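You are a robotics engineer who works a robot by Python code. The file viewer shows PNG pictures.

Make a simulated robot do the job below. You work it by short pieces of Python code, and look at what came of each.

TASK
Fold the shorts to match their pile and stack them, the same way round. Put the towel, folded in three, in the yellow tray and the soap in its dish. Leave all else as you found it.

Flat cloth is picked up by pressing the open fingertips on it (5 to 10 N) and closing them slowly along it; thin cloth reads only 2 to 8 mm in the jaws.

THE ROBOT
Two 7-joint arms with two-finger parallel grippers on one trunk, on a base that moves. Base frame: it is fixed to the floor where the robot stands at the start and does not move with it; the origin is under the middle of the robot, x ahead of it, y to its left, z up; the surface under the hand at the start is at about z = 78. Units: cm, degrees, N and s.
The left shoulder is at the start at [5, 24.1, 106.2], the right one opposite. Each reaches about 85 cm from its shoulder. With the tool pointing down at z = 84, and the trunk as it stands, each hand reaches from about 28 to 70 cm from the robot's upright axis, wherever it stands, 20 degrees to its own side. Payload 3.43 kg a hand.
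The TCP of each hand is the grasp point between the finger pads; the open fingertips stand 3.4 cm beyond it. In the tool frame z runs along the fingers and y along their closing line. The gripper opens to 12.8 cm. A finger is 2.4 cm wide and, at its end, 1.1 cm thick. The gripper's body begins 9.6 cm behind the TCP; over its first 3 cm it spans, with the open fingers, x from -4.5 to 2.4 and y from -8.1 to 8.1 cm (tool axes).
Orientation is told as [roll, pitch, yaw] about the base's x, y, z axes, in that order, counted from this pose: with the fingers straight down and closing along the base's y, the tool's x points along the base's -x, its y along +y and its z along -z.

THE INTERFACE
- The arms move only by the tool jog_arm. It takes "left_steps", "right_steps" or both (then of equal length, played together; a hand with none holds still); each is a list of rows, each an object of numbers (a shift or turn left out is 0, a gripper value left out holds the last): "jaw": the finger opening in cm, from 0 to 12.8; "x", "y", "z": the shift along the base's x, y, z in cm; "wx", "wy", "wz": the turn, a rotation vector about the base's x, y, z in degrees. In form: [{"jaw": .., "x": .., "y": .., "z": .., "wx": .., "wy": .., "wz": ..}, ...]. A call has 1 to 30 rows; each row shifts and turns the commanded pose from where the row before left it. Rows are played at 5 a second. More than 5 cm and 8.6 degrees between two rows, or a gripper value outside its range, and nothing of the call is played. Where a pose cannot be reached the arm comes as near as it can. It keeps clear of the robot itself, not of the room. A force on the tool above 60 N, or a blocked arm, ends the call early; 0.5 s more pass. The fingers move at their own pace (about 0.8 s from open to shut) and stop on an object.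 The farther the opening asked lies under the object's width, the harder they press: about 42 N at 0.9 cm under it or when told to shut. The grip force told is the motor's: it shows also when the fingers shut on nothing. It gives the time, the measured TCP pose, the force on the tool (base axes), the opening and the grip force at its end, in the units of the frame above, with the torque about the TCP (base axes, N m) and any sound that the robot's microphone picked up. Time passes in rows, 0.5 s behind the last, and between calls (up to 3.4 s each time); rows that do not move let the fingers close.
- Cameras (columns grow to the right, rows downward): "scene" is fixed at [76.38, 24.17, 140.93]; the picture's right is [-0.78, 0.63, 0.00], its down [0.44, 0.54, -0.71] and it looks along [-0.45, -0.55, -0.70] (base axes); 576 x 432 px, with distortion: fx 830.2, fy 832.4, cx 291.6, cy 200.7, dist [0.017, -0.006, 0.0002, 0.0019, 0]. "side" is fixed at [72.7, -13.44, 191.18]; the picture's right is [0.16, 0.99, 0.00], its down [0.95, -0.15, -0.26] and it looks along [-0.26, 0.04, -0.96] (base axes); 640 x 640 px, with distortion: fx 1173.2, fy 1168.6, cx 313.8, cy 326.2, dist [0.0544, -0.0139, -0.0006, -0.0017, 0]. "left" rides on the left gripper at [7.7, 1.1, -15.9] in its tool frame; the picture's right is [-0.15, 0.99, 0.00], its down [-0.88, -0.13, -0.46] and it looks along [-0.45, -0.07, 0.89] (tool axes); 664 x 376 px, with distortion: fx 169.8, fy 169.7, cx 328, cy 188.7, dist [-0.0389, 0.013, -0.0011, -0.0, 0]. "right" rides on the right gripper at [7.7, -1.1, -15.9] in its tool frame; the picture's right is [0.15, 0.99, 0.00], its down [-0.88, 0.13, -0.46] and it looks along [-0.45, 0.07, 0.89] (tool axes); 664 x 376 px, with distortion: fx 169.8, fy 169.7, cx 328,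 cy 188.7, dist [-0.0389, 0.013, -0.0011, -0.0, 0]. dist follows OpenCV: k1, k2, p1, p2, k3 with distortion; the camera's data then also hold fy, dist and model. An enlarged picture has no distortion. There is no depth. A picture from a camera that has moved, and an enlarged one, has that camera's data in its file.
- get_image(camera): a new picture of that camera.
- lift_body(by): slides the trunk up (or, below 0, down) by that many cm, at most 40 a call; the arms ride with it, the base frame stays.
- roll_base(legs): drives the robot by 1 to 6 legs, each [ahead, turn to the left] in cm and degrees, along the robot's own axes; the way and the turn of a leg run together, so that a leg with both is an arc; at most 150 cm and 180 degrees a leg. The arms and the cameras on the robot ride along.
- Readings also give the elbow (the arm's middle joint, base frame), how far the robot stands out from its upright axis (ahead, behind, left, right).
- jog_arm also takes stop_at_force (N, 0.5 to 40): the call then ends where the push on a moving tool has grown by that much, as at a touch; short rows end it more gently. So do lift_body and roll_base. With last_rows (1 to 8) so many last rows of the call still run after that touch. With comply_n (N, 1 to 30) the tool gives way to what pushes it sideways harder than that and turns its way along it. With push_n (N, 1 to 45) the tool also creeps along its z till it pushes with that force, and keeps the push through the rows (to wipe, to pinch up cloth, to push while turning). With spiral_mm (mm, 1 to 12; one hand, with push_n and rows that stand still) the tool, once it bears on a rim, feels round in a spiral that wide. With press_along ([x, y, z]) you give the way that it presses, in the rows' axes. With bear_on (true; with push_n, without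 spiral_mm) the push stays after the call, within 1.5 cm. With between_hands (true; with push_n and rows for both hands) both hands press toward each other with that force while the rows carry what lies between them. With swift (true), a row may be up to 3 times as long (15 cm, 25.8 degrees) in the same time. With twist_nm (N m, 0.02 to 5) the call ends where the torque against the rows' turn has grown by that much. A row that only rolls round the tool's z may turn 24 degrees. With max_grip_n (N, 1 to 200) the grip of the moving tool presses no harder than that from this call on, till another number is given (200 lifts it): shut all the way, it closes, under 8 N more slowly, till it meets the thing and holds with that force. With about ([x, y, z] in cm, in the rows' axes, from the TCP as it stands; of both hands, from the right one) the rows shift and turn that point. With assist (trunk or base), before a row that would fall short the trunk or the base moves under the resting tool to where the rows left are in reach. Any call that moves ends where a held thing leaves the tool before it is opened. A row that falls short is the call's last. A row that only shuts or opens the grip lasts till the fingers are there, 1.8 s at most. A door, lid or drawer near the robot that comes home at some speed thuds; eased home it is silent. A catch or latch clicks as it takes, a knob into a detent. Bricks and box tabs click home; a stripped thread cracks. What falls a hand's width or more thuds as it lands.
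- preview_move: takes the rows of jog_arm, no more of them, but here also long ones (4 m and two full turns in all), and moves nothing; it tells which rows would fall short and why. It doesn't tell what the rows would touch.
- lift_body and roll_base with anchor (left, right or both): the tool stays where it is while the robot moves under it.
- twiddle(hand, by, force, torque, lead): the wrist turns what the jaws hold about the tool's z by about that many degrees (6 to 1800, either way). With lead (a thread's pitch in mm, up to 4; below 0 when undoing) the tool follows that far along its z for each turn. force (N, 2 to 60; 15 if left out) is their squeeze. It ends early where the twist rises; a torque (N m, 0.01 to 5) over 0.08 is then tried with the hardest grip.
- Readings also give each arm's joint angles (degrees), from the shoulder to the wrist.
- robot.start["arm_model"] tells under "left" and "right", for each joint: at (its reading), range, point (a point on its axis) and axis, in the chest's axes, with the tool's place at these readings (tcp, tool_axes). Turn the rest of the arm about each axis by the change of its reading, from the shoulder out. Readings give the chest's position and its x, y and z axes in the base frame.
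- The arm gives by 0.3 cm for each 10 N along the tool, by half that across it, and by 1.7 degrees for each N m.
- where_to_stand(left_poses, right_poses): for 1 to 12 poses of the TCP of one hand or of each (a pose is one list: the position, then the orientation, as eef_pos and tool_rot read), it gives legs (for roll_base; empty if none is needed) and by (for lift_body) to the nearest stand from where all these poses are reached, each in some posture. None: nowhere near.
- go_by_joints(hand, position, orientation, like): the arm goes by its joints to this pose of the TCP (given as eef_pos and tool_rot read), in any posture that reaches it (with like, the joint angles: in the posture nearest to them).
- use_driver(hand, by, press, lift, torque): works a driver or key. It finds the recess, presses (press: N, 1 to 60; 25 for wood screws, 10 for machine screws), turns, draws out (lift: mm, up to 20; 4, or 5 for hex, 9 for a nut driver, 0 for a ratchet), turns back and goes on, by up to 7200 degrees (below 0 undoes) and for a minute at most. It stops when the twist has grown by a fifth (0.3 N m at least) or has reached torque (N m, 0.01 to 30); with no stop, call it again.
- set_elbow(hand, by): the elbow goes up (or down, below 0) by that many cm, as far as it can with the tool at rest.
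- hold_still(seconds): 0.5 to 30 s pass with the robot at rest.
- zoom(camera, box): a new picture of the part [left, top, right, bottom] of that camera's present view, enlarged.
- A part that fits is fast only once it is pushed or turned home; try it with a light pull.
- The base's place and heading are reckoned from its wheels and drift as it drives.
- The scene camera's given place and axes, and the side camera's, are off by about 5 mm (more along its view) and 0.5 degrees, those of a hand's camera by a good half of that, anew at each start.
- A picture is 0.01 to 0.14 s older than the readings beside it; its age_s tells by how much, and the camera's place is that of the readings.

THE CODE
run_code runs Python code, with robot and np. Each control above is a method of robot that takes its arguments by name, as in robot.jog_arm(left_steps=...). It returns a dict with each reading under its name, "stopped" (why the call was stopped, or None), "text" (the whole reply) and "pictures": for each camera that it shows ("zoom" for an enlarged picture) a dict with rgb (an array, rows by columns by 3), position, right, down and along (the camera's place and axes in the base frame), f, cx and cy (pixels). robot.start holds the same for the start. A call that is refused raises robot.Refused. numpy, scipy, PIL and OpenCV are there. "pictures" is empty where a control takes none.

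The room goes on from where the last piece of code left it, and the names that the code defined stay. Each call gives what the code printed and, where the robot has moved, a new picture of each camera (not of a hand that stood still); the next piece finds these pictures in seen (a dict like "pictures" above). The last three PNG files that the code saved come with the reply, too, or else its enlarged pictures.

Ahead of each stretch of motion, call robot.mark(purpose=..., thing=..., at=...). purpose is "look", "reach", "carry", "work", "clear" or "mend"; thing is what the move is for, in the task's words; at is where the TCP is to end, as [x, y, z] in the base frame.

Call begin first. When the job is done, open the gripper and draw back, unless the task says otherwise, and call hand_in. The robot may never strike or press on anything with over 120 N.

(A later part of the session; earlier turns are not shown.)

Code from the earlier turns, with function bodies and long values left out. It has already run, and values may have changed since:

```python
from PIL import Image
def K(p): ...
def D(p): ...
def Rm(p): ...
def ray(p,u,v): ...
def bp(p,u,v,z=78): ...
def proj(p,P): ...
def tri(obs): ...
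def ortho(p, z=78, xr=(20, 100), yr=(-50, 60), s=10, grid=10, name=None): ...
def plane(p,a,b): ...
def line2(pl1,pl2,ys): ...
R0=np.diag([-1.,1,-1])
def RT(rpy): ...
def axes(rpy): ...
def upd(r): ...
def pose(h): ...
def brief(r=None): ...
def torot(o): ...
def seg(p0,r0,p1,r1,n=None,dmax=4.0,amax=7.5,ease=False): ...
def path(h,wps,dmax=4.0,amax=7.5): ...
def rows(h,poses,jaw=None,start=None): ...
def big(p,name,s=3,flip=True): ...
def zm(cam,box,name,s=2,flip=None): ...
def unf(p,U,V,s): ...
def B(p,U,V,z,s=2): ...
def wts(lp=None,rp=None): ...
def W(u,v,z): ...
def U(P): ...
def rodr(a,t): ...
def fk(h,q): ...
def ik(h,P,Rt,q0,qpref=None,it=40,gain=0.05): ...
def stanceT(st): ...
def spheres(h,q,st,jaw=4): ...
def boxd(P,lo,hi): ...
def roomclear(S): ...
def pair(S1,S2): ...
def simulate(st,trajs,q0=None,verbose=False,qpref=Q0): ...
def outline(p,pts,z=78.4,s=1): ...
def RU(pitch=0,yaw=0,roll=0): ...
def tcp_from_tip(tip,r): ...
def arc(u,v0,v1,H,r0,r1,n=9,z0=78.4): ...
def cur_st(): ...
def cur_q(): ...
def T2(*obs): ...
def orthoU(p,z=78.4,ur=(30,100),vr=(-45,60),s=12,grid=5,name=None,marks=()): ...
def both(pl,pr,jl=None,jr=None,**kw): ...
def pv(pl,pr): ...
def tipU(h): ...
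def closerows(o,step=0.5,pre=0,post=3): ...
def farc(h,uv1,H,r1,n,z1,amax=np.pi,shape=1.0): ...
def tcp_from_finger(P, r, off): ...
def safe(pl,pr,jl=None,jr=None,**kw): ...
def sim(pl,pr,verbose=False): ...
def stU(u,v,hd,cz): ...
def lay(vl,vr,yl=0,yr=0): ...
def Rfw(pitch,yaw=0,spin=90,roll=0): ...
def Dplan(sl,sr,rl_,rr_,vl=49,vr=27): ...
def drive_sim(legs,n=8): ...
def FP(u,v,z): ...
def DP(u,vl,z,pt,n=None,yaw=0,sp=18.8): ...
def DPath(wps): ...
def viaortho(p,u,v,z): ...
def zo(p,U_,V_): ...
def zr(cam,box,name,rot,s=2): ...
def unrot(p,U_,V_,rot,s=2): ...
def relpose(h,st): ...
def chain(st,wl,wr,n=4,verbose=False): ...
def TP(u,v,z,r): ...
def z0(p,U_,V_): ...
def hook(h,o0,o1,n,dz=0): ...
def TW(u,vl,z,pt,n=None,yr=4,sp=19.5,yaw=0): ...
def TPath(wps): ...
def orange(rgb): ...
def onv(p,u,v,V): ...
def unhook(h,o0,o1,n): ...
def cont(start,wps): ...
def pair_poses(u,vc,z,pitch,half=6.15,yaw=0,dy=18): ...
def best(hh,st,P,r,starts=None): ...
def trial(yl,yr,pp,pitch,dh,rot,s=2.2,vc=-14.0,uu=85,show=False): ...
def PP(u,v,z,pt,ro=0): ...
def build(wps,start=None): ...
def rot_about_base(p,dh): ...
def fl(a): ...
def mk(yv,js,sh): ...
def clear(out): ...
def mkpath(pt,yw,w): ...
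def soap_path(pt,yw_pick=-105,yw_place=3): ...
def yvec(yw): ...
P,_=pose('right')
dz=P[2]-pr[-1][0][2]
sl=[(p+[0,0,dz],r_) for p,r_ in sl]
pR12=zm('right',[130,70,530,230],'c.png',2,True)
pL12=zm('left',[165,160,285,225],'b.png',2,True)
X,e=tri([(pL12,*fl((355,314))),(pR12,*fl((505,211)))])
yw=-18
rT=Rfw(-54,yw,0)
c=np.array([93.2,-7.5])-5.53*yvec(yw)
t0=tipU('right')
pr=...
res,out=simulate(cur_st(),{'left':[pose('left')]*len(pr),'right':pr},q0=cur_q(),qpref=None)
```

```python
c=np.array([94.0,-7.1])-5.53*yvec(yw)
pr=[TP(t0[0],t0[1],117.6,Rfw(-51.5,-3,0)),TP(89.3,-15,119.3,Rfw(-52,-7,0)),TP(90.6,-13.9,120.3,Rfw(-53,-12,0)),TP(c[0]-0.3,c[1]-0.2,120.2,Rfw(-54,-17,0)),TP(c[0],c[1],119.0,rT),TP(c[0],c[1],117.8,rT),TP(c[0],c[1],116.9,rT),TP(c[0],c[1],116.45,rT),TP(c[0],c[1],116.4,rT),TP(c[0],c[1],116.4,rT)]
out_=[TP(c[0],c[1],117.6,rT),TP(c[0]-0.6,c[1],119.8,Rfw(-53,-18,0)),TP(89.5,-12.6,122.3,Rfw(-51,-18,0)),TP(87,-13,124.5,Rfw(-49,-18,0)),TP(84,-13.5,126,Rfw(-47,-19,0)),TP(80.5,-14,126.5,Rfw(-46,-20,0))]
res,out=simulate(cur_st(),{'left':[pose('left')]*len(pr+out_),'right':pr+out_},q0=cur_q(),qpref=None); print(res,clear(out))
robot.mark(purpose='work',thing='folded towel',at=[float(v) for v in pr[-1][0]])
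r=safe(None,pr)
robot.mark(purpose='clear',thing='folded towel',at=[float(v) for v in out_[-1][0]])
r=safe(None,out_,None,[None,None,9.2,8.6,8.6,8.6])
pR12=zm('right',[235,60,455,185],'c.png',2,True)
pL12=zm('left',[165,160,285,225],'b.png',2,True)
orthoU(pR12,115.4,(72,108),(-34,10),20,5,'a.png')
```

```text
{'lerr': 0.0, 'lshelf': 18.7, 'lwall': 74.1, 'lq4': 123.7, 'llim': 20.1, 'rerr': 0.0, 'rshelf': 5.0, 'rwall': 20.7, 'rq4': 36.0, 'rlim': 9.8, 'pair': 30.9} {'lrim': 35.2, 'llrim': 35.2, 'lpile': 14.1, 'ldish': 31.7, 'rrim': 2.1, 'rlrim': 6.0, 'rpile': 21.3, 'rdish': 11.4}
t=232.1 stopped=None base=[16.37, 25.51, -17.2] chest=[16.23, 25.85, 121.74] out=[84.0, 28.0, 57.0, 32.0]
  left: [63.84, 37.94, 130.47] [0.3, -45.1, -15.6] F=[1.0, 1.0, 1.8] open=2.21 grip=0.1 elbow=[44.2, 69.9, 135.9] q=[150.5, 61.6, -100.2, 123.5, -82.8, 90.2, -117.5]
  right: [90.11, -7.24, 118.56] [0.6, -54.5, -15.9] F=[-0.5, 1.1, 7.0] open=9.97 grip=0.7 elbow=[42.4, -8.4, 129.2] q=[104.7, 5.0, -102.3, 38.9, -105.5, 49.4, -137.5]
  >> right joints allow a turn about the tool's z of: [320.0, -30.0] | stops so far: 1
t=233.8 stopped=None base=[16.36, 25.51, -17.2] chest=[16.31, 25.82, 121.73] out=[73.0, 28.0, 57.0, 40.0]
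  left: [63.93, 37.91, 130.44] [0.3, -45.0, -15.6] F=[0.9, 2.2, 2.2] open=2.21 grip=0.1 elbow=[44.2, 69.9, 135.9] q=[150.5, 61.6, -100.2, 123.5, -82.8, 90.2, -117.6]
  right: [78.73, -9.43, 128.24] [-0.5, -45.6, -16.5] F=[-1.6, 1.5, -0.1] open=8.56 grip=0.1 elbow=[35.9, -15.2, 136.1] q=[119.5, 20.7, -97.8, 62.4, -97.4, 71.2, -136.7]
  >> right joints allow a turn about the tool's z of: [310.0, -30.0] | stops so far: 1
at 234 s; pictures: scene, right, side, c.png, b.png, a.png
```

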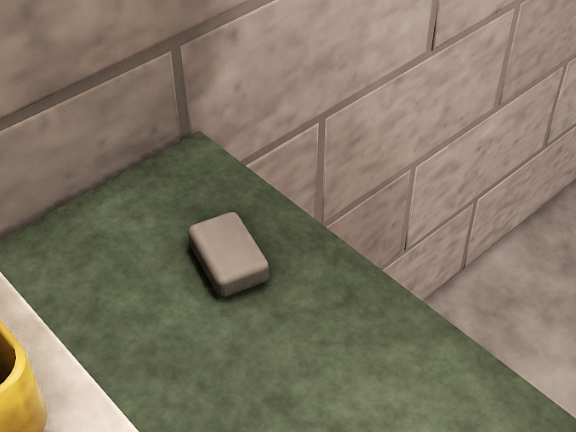

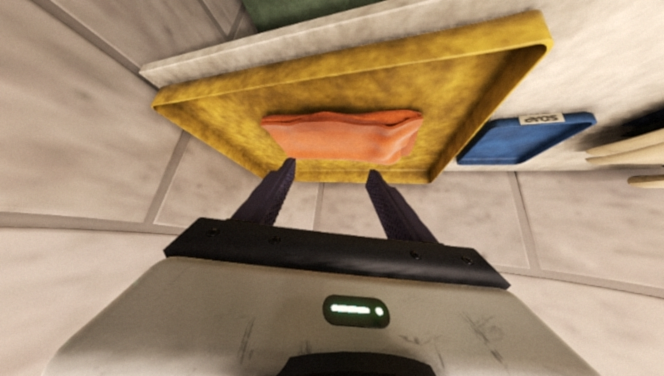

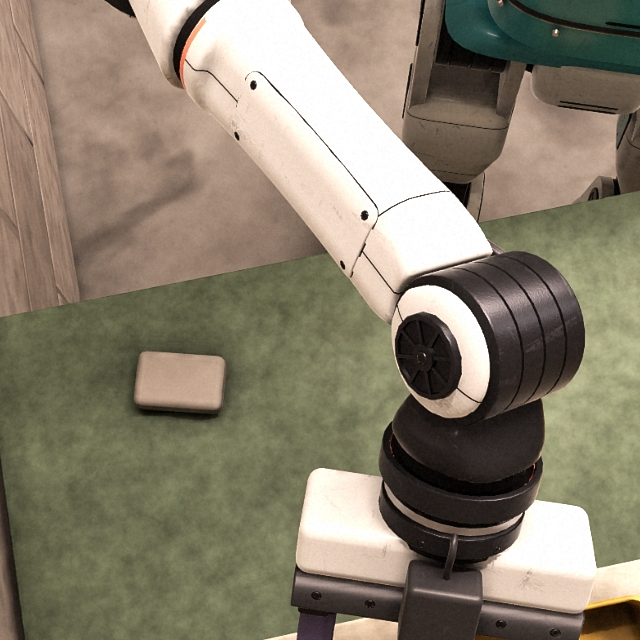

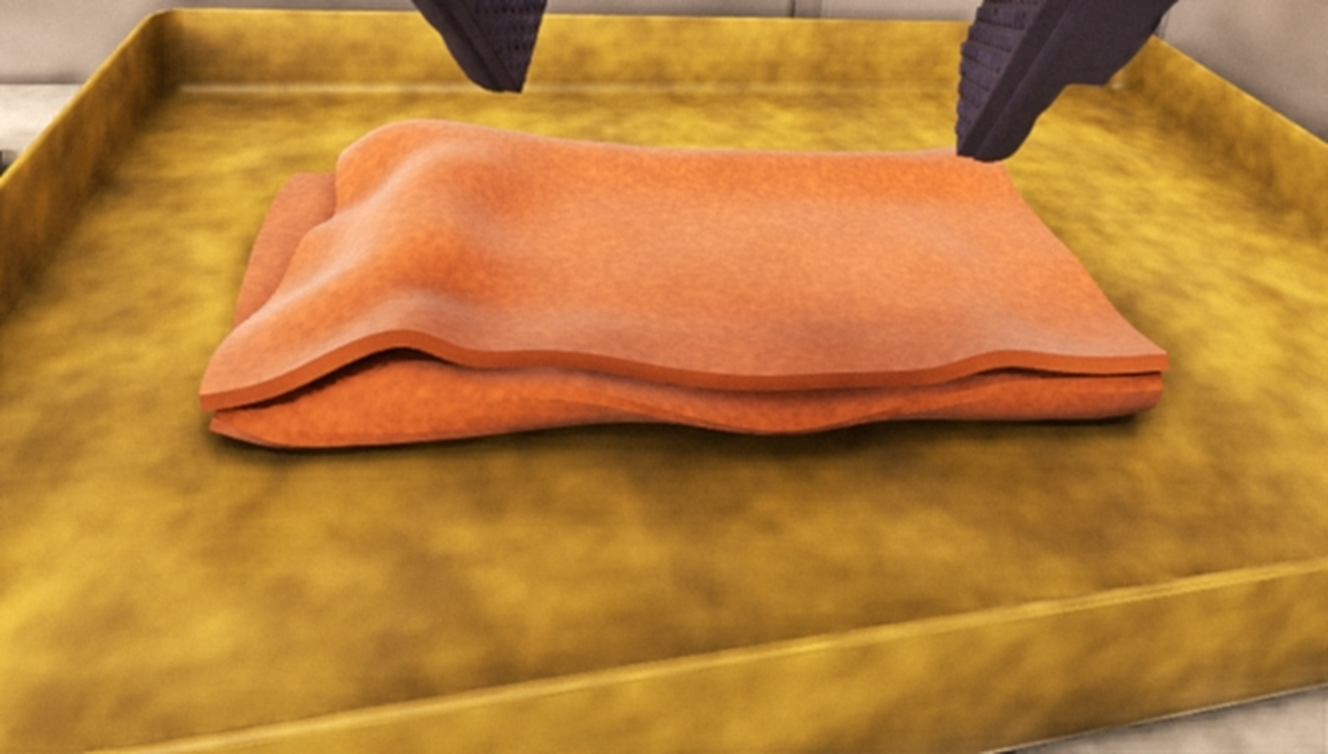

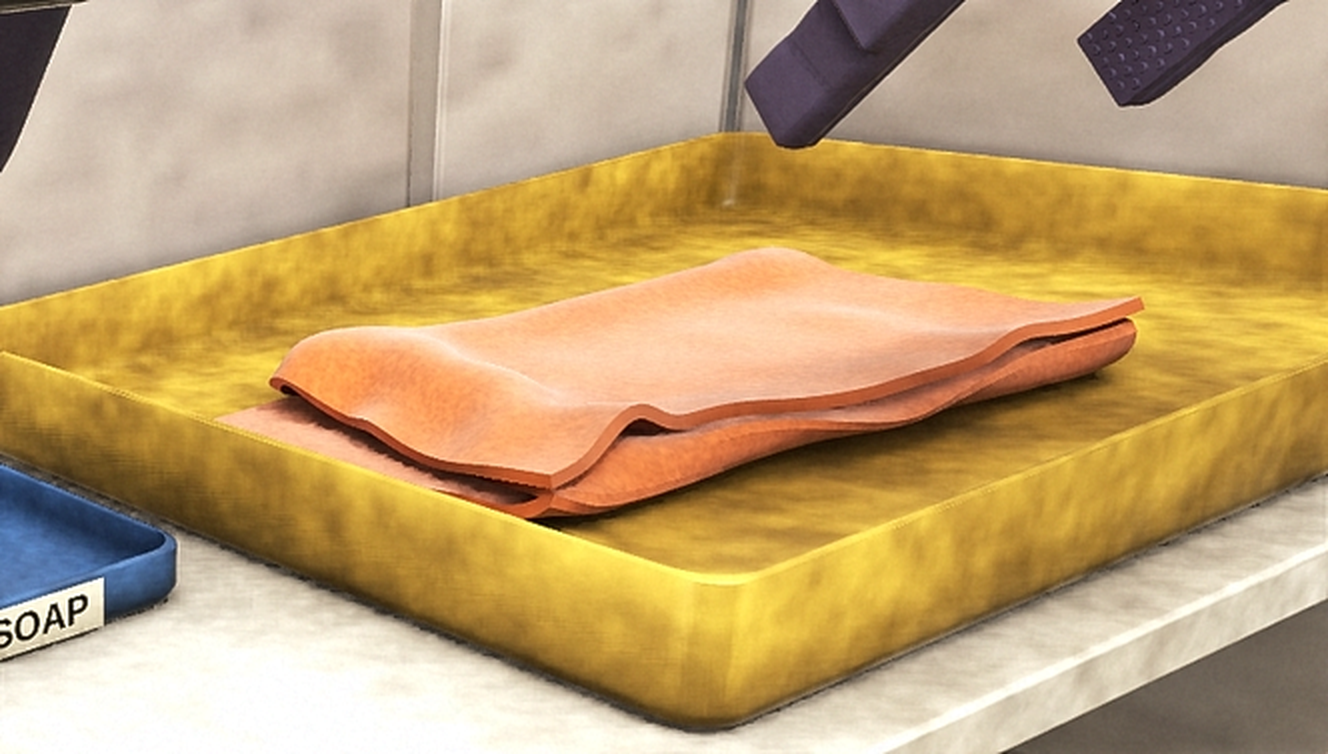

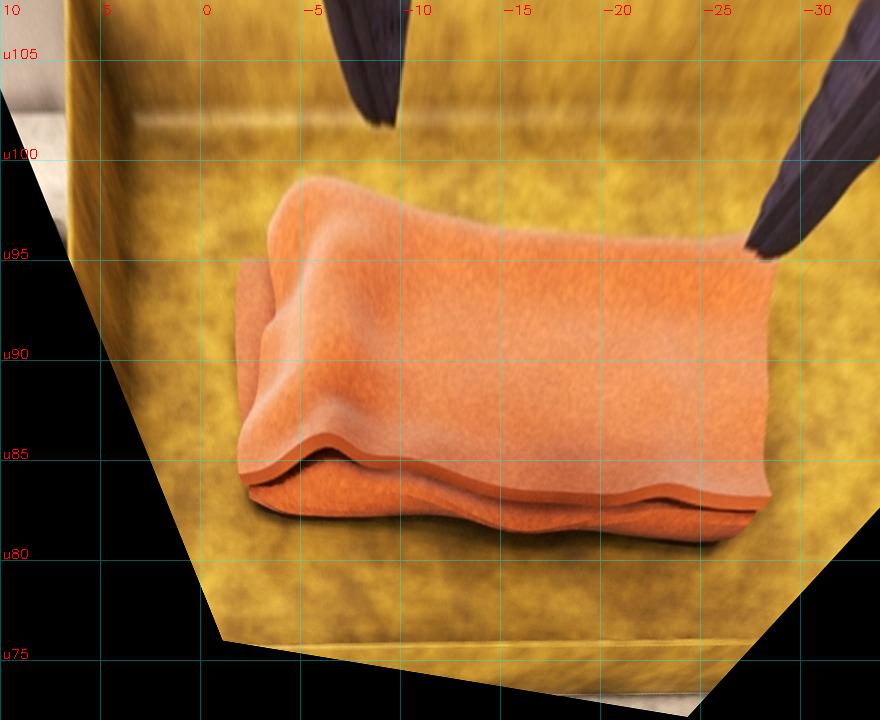

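```python
p_soap=robot.zoom(camera='side',box=[120,325,240,445])['pictures']['zoom']
p_soap2=robot.zoom(camera='scene',box=[160,195,300,315])['pictures']['zoom']
o1=orthoU(p_soap,80.6,(38,52),(-32,-18),50,1)
o2=orthoU(p_soap2,80.6,(38,52),(-32,-18),50,1)
Image.fromarray(np.hstack([o1,o2])).save('a.png')
big(p_soap2,'b.png',2,False)
```

```text
at 234 s; pictures: a.png, b.png
```

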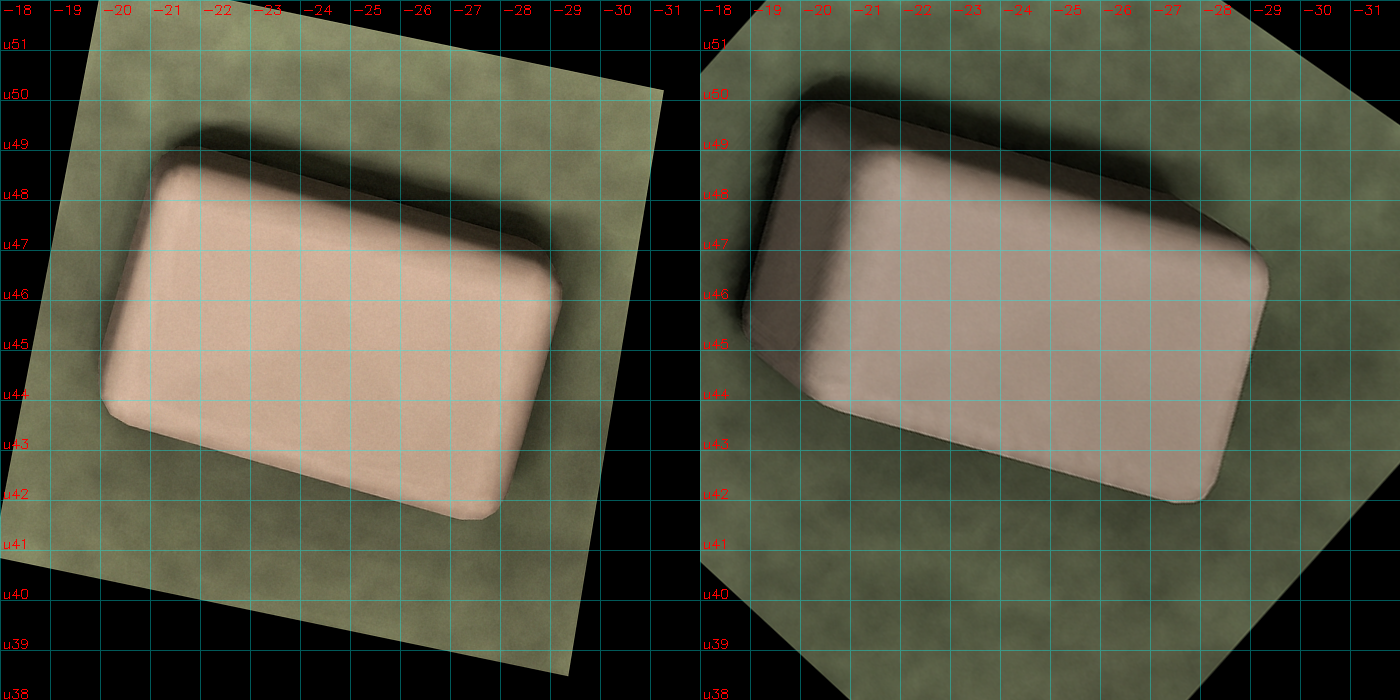

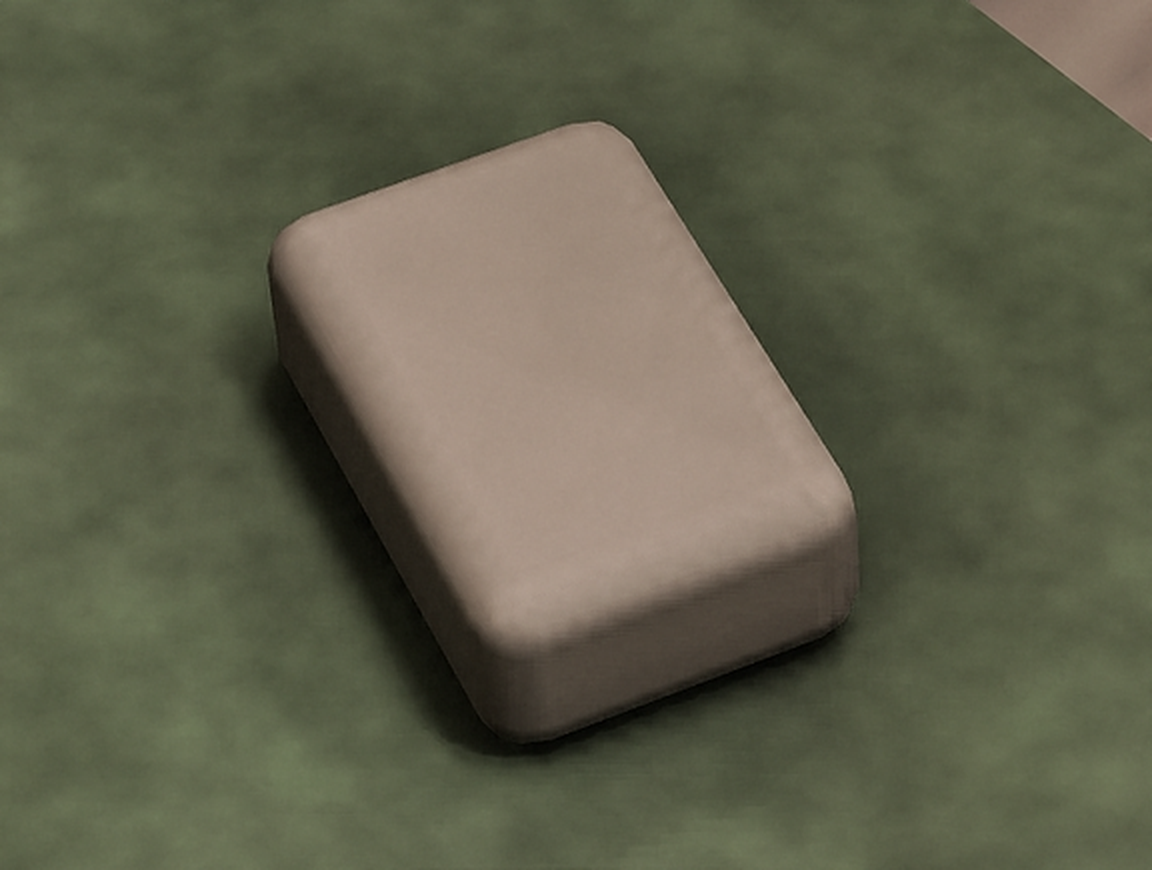

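```python
from scipy.interpolate import PchipInterpolator
def spline(keys,n):
    K=np.array(keys,float)  # u,v,z,pitch,yaw
    dd=np.r_[0,np.cumsum(np.maximum(np.linalg.norm(np.diff(K[:,:3],axis=0),axis=1),0.5*np.abs(np.diff(K[:,4]))))]
    f=PchipInterpolator(dd,K); s=np.arange(1,n+1)/n
    s=s-0.55*np.sin(2*np.pi*s)/(2*np.pi)*0.6
    return [TP(k[0],k[1],k[2],Rfw(k[3],k[4],0)) for k in f(s*dd[-1])]
t0=tipU('right')
pr=spline([(*t0,-45.6,-19.5),(67,-16,122.5,-47,-30),(56,-20,107,-50,-62),(48,-23.5,92,-53,-97),(46.3,-25.0,85.5,-54,-105.3)],22)
res,out=simulate(cur_st(),{'left':[pose('left')]*len(pr),'right':pr},q0=cur_q(),qpref=None); print(res,clear(out),np.round(out['right'][-1][0]))
rw=rows('right',pr); print(max(np.linalg.norm([a['x'],a['y'],a['z']]) for a in rw),max(np.linalg.norm([a['wx'],a['wy'],a['wz']]) for a in rw))
robot.mark(purpose='reach',thing='soap',at=[float(v) for v in TP(46.1,-25.8,79.6,Rfw(-54,-105.3,0))[0]])
r=safe(None,pr,None,8.6)
print(tipU('right'))
pS=zm('right',[240,70,440,200],'c.png',2,True)
orthoU(pS,80.5,(38,54),(-33,-17),40,1,'a.png')
```

```text
{'lerr': 0.0, 'lshelf': 18.7, 'lwall': 74.1, 'lq4': 123.5, 'llim': 20.0, 'rerr': 0.0, 'rshelf': 13.2, 'rwall': 13.1, 'rq4': 70.0, 'rlim': 11.5, 'pair': 29.6} {'lrim': 35.1, 'llrim': 35.1, 'lpile': 14.0, 'ldish': 31.6, 'rrim': 10.0, 'rlrim': 16.9, 'rpile': 25.6, 'rdish': 24.7} [  90.   26. -130.   97. -114.  102.  -17.]
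3.7074577247354563 6.95498999334815
t=238.7 stopped=None base=[16.37, 25.51, -17.2] chest=[16.3, 25.82, 121.55] out=[50.0, 28.0, 57.0, 44.0]
  left: [63.92, 37.9, 130.45] [0.3, -45.0, -15.6] F=[-0.6, 2.2, 2.9] open=2.21 grip=0.1 elbow=[44.2, 69.9, 135.8] q=[150.6, 61.5, -100.1, 123.2, -82.6, 90.4, -117.7]
  right: [48.15, -19.99, 87.46] [0.0, -53.5, -102.8] F=[-1.4, -1.9, 1.9] open=8.56 grip=0.0 elbow=[36.9, -19.5, 120.0] q=[89.3, 27.5, -127.7, 96.8, -115.0, 102.9, -18.6]
  >> right joints allow a turn about the tool's z of: [200.0, -150.0] | stops so far: 1
[ 46.38 -24.95  85.44]
at 239 s; pictures: scene, right, side, c.png, a.png
```

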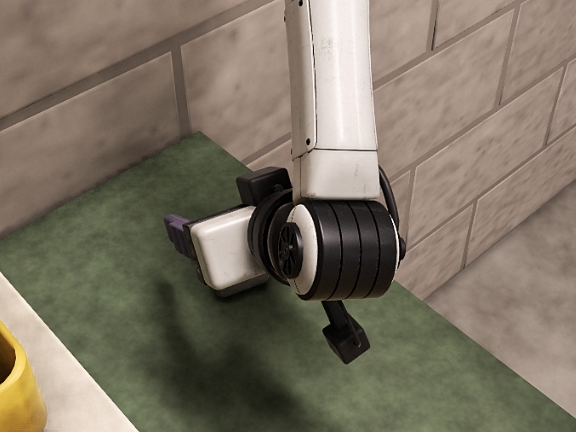

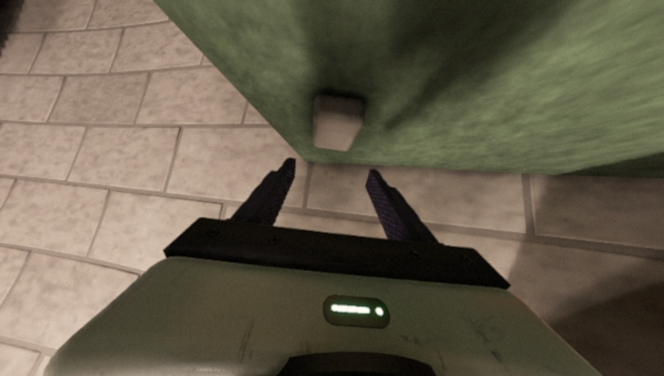

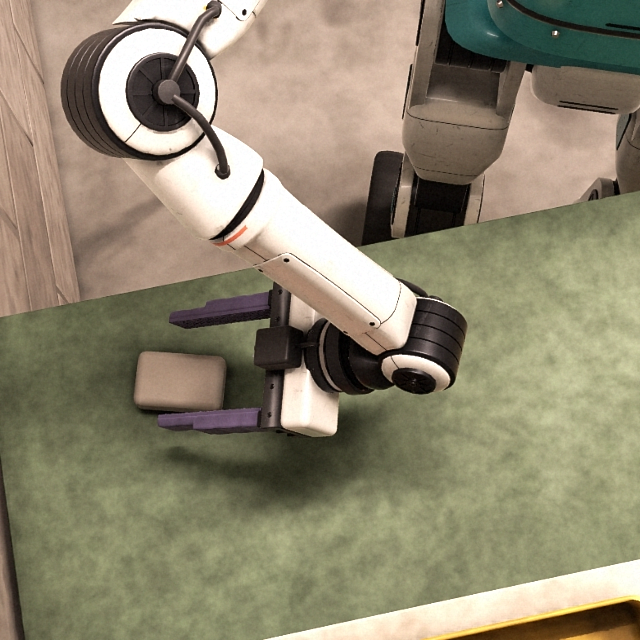

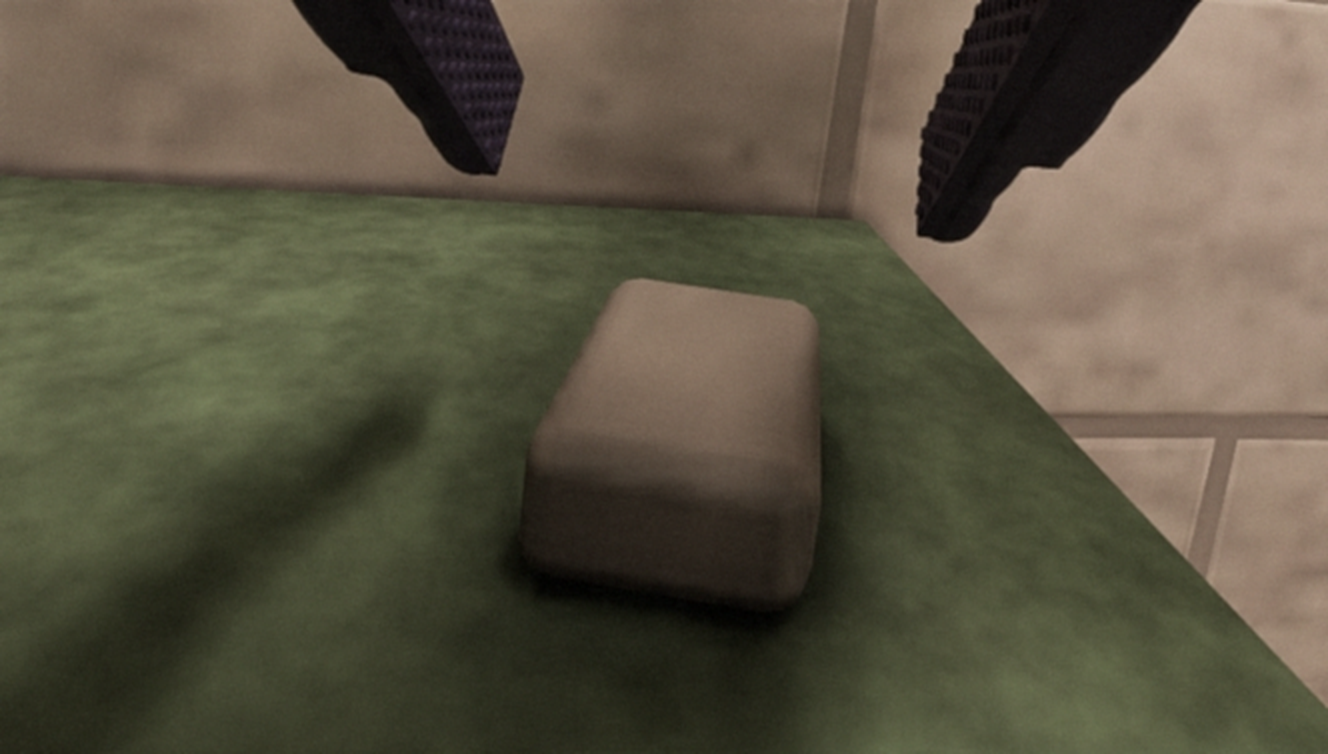

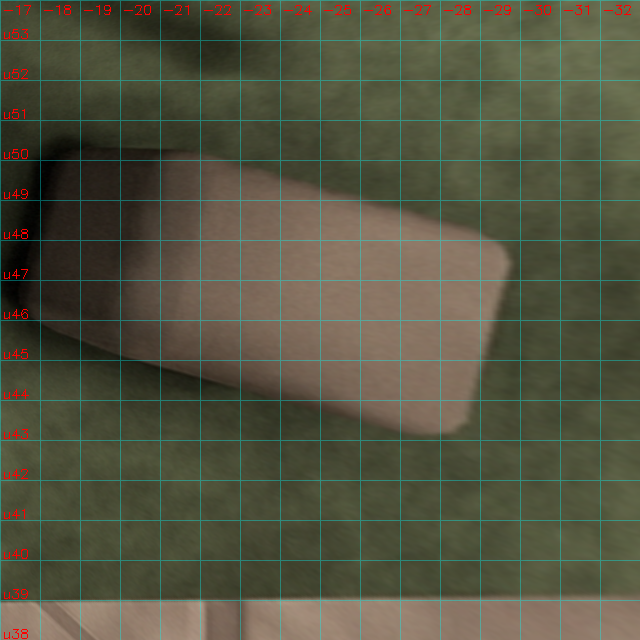

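```python
rp=Rfw(-54,-105.3,0)
pr=[TP(46.33,-25.3,84.0,rp),TP(46.25,-25.7,82.2,rp),TP(46.2,-26.0,80.6,rp),TP(46.2,-26.1,79.7,rp)]
r=safe(None,pr)
r=robot.jog_arm(right_steps=[dict(jaw=0.0)],max_grip_n=18); brief(r)
print(tipU('right'))
pS=zm('right',[260,110,420,215],'c.png',2,True)
```

```text
t=239.9 stopped=None base=[16.37, 25.51, -17.2] chest=[16.31, 25.81, 121.55] out=[50.0, 28.0, 57.0, 43.0]
  left: [63.93, 37.9, 130.45] [0.3, -45.0, -15.6] F=[-0.5, 2.3, 2.8] open=2.21 grip=0.0 elbow=[44.2, 69.9, 135.8] q=[150.6, 61.5, -100.1, 123.2, -82.6, 90.4, -117.7]
  right: [48.0, -21.13, 81.75] [-0.5, -54.2, -102.0] F=[-1.7, -2.1, 2.4] open=8.56 grip=0.1 elbow=[37.3, -18.3, 116.3] q=[82.2, 25.0, -130.2, 88.6, -118.8, 97.6, -18.6]
  >> right joints allow a turn about the tool's z of: [200.0, -150.0] | stops so far: 1
t=242.0 stopped=None base=[16.37, 25.51, -17.2] chest=[16.31, 25.82, 121.55] out=[50.0, 28.0, 57.0, 43.0]
  left: [63.93, 37.9, 130.44] [0.3, -45.0, -15.6] F=[-0.6, 2.1, 2.7] open=2.21 grip=0.1 elbow=[44.2, 69.9, 135.8] q=[150.6, 61.5, -100.1, 123.2, -82.6, 90.4, -117.7]
  right: [48.01, -21.12, 81.73] [-0.5, -54.1, -102.0] F=[-0.4, -1.3, 1.4] open=5.47 grip=16.3 elbow=[37.3, -18.3, 116.3] q=[82.2, 25.0, -130.2, 88.6, -118.9, 97.6, -18.6]
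  >> left_mean force: [-0.56, 2.25, 2.76] | right_mean force: [-1.27, -1.61, 2.04] | right joints allow a turn about the tool's z of: [200.0, -150.0] | stops so far: 1
[ 46.19 -26.1   79.74]
at 242 s; pictures: scene, right, side, c.png
```

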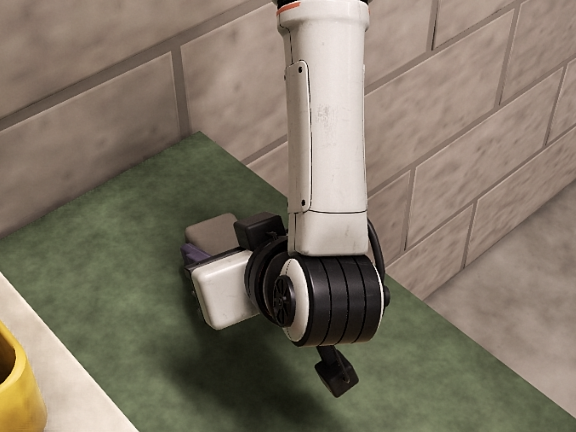

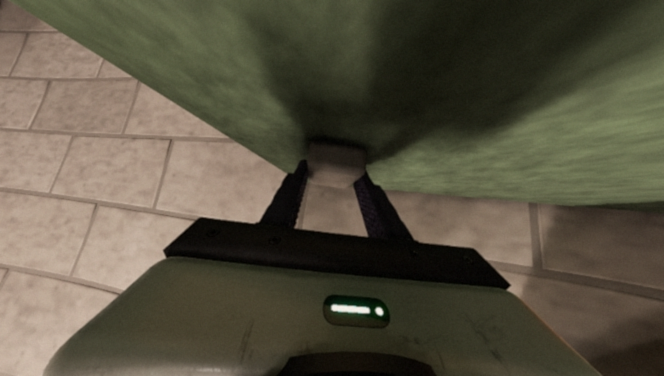

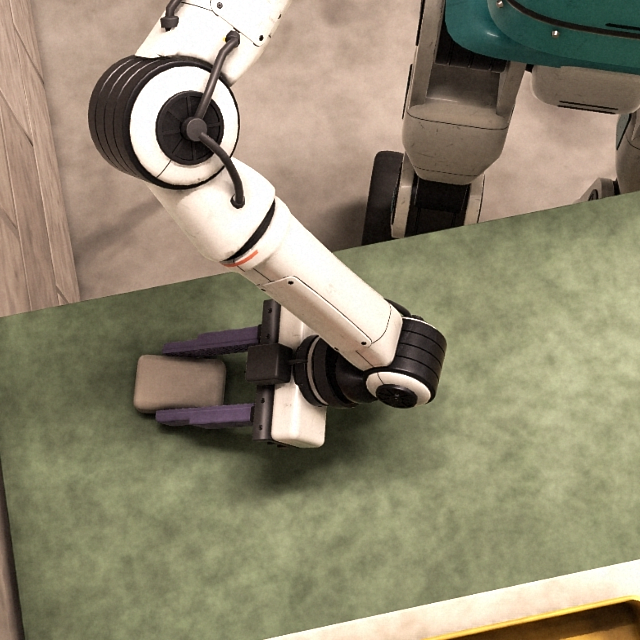

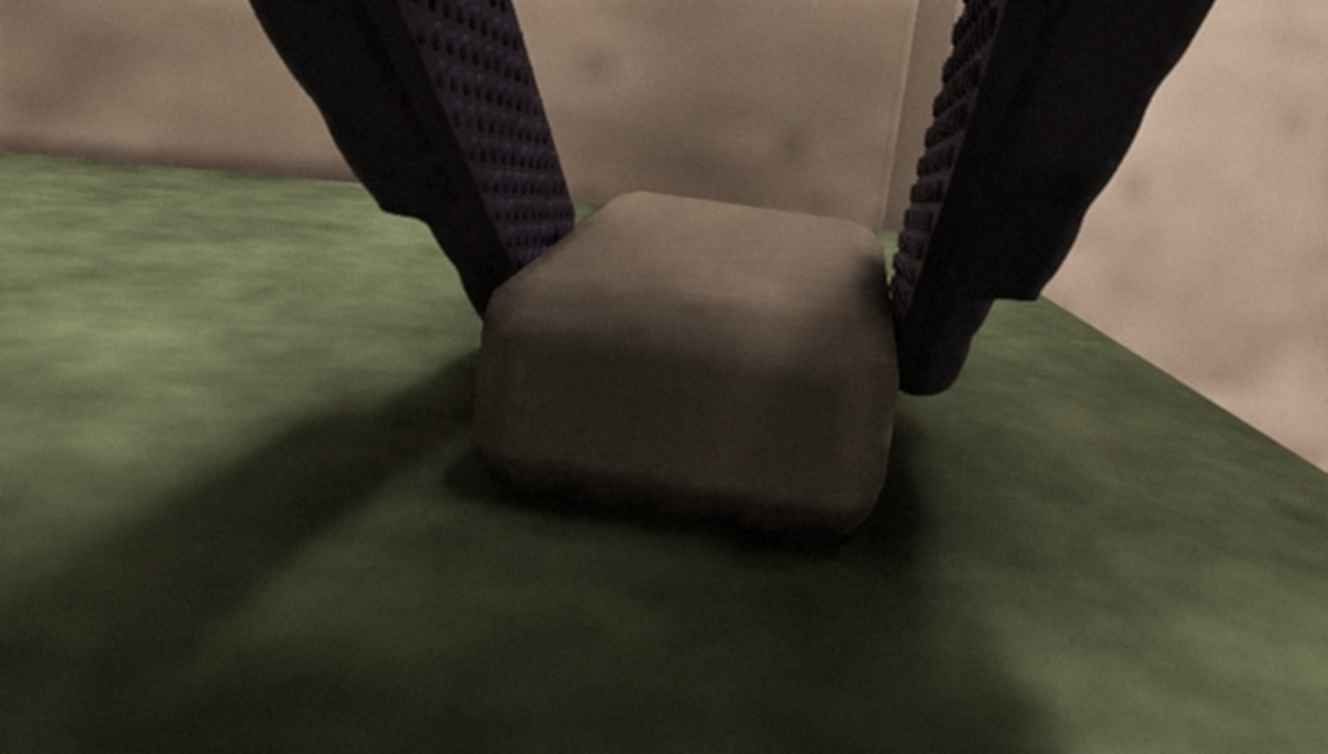

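```python
t0=tipU('right')
pr=spline([(*t0,-54,-105),(46.8,-25,86,-54,-102),(54,-16,103,-54,-68),(63,-3,120,-54,-30),(74,7,125,-54,-8),(85,11.3,123.5,-54,0),(91,12.1,120.3,-54,1)],30)
fin=[TP(92.9,12.1,116.2,Rfw(-54,1,0))]
res,out=simulate(cur_st(),{'left':[pose('left')]*31,'right':pr+fin},q0=cur_q(),qpref=None); print(res,clear(out),np.round(out['right'][-1][0]))
rw=rows('right',pr); print(max(np.linalg.norm([a['x'],a['y'],a['z']]) for a in rw),max(np.linalg.norm([a['wx'],a['wy'],a['wz']]) for a in rw))
for p,r_ in pr[12:24]: print(np.round(U(p+3.4*(r_.as_matrix()@R0)[:,2]),1),end=' ')
robot.mark(purpose='carry',thing='soap',at=[float(v) for v in fin[0][0]])
r=safe(None,pr)
print(tipU('right'))
pS=zm('right',[240,70,440,210],'c.png',2,True)
pL13=zm('left',[225,140,330,215],'b.png',2,True)
orthoU(pS,115.8,(82,102),(2,22),40,1,'a.png')
```

```text
{'lerr': 0.0, 'lshelf': 18.7, 'lwall': 74.1, 'lq4': 123.2, 'llim': 19.8, 'rerr': 0.0, 'rshelf': 4.8, 'rwall': 16.7, 'rq4': 37.2, 'rlim': 10.2, 'pair': 12.6} {'lrim': 35.1, 'llrim': 35.1, 'lpile': 14.0, 'ldish': 31.6, 'rrim': 5.9, 'rlrim': 4.9, 'rpile': 3.4, 'rdish': 1.8} [ 105.  -13.  -99.   37. -102.   48. -141.]
3.7201373401705067 6.205251852976308
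[ 56.8 -11.9 109.5] [ 58.1  -9.8 112.5] [ 59.5  -7.7 115.4] [ 61.1  -5.5 117.9] [ 62.8  -3.2 119.8] [ 64.8  -0.9 121.4] [ 67.1   1.5 122.9] [ 69.6   3.8 124.1] [ 72.1   5.8 124.8] [ 74.5   7.3 125. ] [ 77.    8.5 124.8] [ 79.5   9.6 124.5] t=248.6 stopped=None base=[16.36, 25.5, -17.2] chest=[16.31, 25.81, 121.75] out=[75.0, 28.0, 57.0, 30.0]
  left: [63.93, 37.89, 130.44] [0.3, -45.0, -15.6] F=[-1.3, 1.2, 2.7] open=2.21 grip=0.0 elbow=[44.2, 69.9, 135.9] q=[150.5, 61.6, -100.2, 123.5, -82.8, 90.2, -117.5]
  right: [87.51, 16.35, 122.28] [0.4, -53.9, 3.1] F=[0.3, 2.1, -2.4] open=5.46 grip=16.2 elbow=[43.3, -0.6, 131.5] q=[109.3, -9.3, -96.0, 43.4, -102.8, 53.0, -138.6]
  >> right joints allow a turn about the tool's z of: [320.0, -30.0] | stops so far: 1
[ 90.95  12.09 120.28]
at 249 s; pictures: scene, right, side, c.png, b.png, a.png
```

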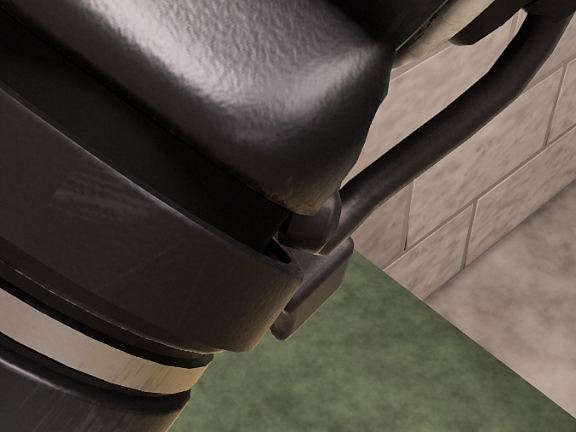

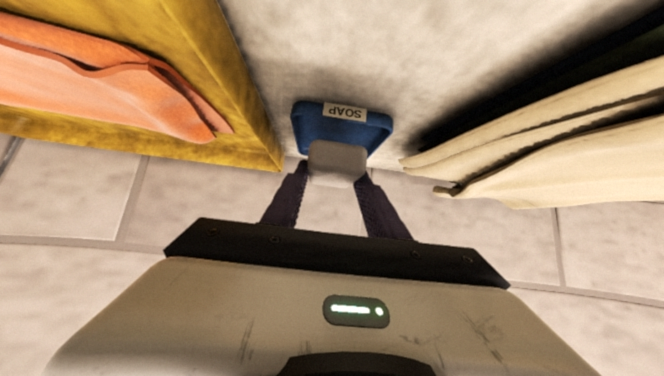

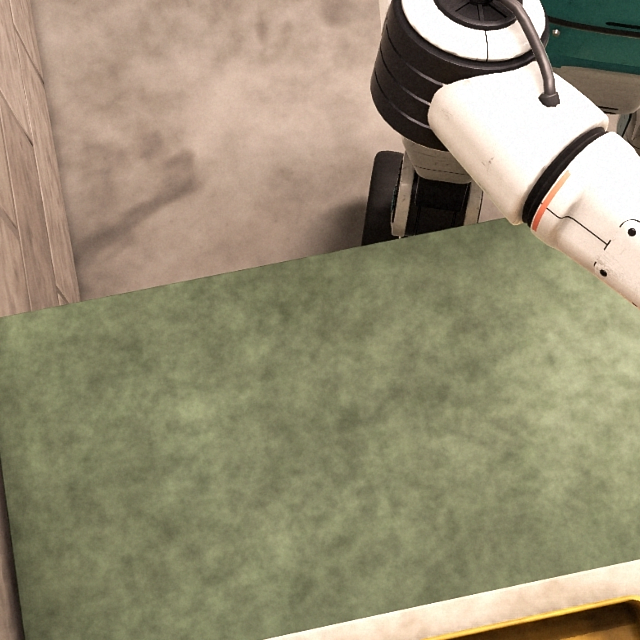

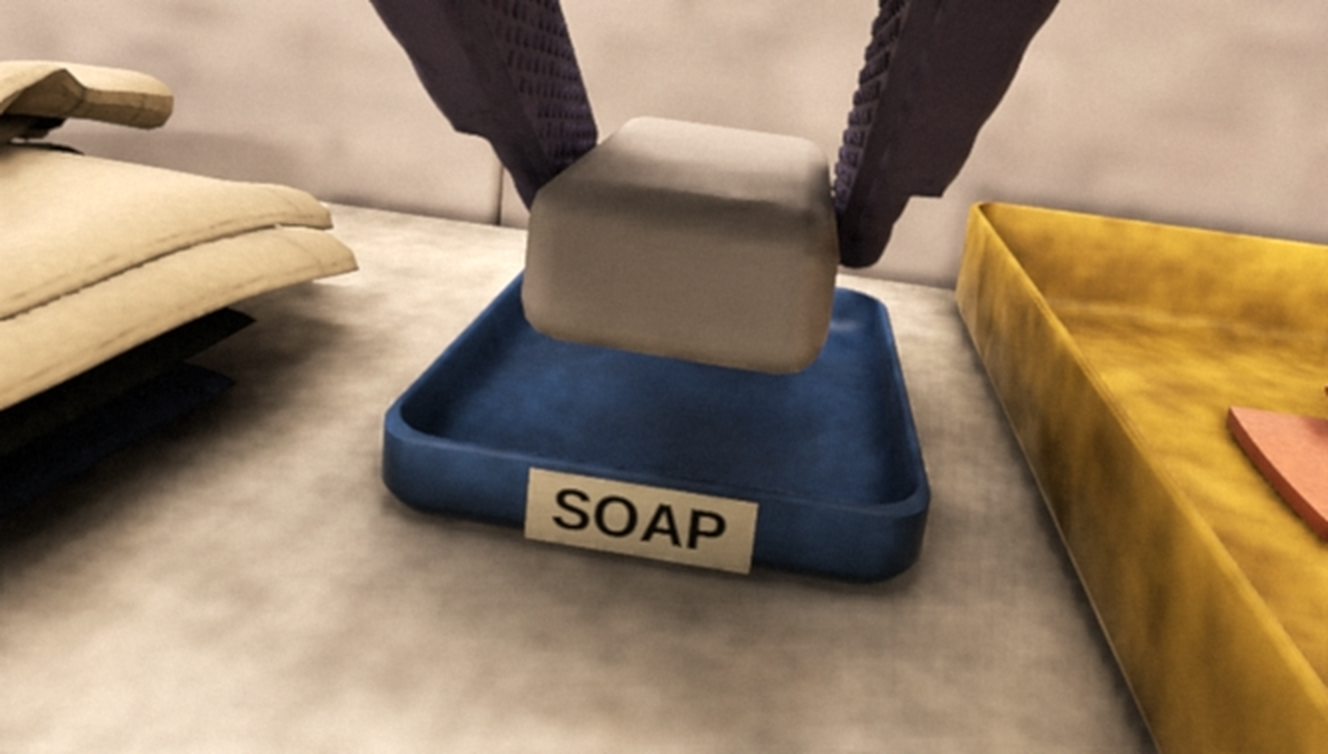

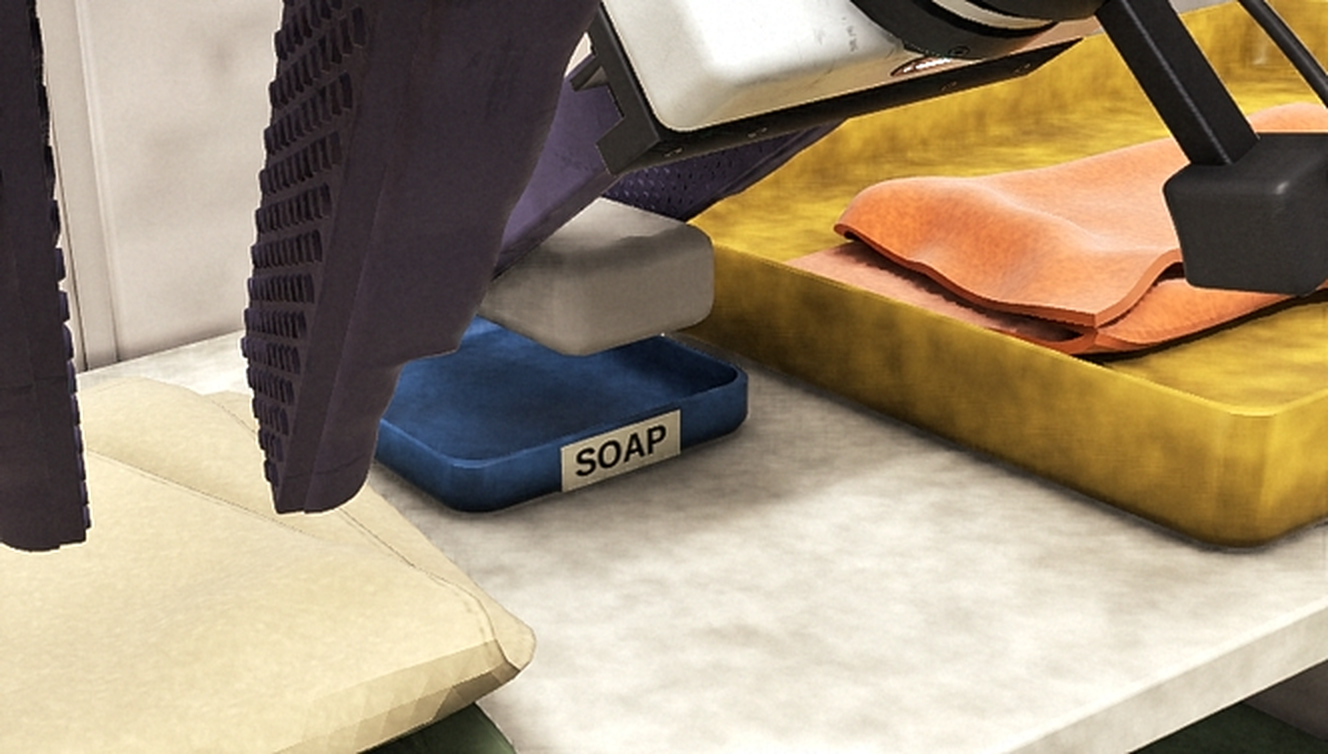

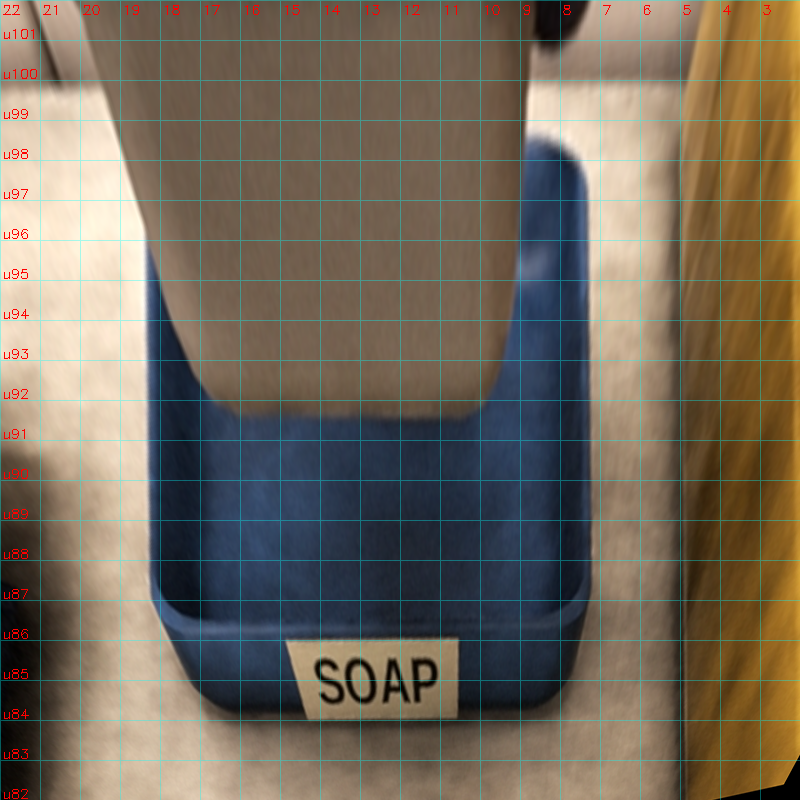

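```python
rd=Rfw(-54,0,0)
pr=[TP(92.0,12.35,119.7,rd),TP(93.0,12.55,118.9,rd),TP(93.45,12.6,118.0,rd),TP(93.5,12.6,117.1,rd)]
dn=[TP(93.5,12.6,z_,rd) for z_ in (116.8,116.5,116.25,116.0,115.8,115.65)]
res,out=simulate(cur_st(),{'left':[pose('left')]*10,'right':pr+dn},q0=cur_q(),qpref=None); print(res,clear(out),pv(None,pr+dn)[:200])
robot.mark(purpose='carry',thing='soap',at=[float(v) for v in TP(93.5,12.6,116.15,rd)[0]])
r=safe(None,pr)
r=safe(None,dn,stop_at_force=5)
print(tipU('right'))
pS=zm('right',[260,110,420,215],'c.png',2,True)
pL13=zm('left',[250,150,310,195],'b.png',2,True)
```

```text
{'lerr': 0.0, 'lshelf': 18.7, 'lwall': 74.1, 'lq4': 123.5, 'llim': 20.5, 'rerr': 0.0, 'rshelf': 4.2, 'rwall': 37.4, 'rq4': 28.5, 'rlim': 5.6, 'pair': 14.9} {'lrim': 35.1, 'llrim': 35.1, 'lpile': 14.0, 'ldish': 31.6, 'rrim': 6.1, 'rlrim': 4.8, 'rpile': 2.6, 'rdish': 1.2} every row is in reach
t=250.2 stopped=None base=[16.37, 25.51, -17.2] chest=[16.32, 25.81, 121.71] out=[77.0, 28.0, 57.0, 30.0]
  left: [63.94, 37.89, 130.44] [0.3, -45.0, -15.6] F=[-1.4, 1.1, 2.1] open=2.21 grip=0.0 elbow=[44.2, 69.9, 135.9] q=[150.5, 61.6, -100.2, 123.5, -82.8, 90.3, -117.6]
  right: [90.02, 17.02, 119.1] [-0.2, -54.3, 3.2] F=[0.7, 2.0, -0.7] open=5.46 grip=16.8 elbow=[44.2, 3.0, 128.1] q=[102.8, -16.5, -90.5, 30.0, -108.5, 50.9, -144.9]
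  >> right joints allow a turn about the tool's z of: [250.0, -20.0] | stops so far: 1
t=251.9 stopped=stopped in row 6 (right hand): the force on the tool changed by as much as was asked; the commanded pose now lies on the row's line, as far along as the tool got base=[16.37, 25.51, -17.2] chest=[16.31, 25.82, 121.71] out=[78.0, 28.0, 57.0, 30.0]
  left: [63.93, 37.91, 130.44] [0.3, -45.0, -15.6] F=[-1.7, 2.0, 1.7] open=2.21 grip=0.1 elbow=[44.2, 69.9, 135.9] q=[150.5, 61.6, -100.2, 123.4, -82.8, 90.3, -117.6]
  right: [90.12, 16.98, 118.29] [0.0, -54.5, 3.0] F=[0.5, 2.5, 0.9] open=5.46 grip=16.8 elbow=[44.3, 2.7, 127.8] q=[102.0, -16.0, -91.2, 31.1, -109.2, 50.1, -143.7]
  >> right joints allow a turn about the tool's z of: [270.0, -20.0] | stops so far: 1 | stopped in row 6 (right hand): the force on the tool changed by as much as was asked; the commanded pose now lies on the row's line, as far along as the tool got
[ 93.61  12.57 116.32]
at 252 s; pictures: scene, right, side, c.png, b.png
```

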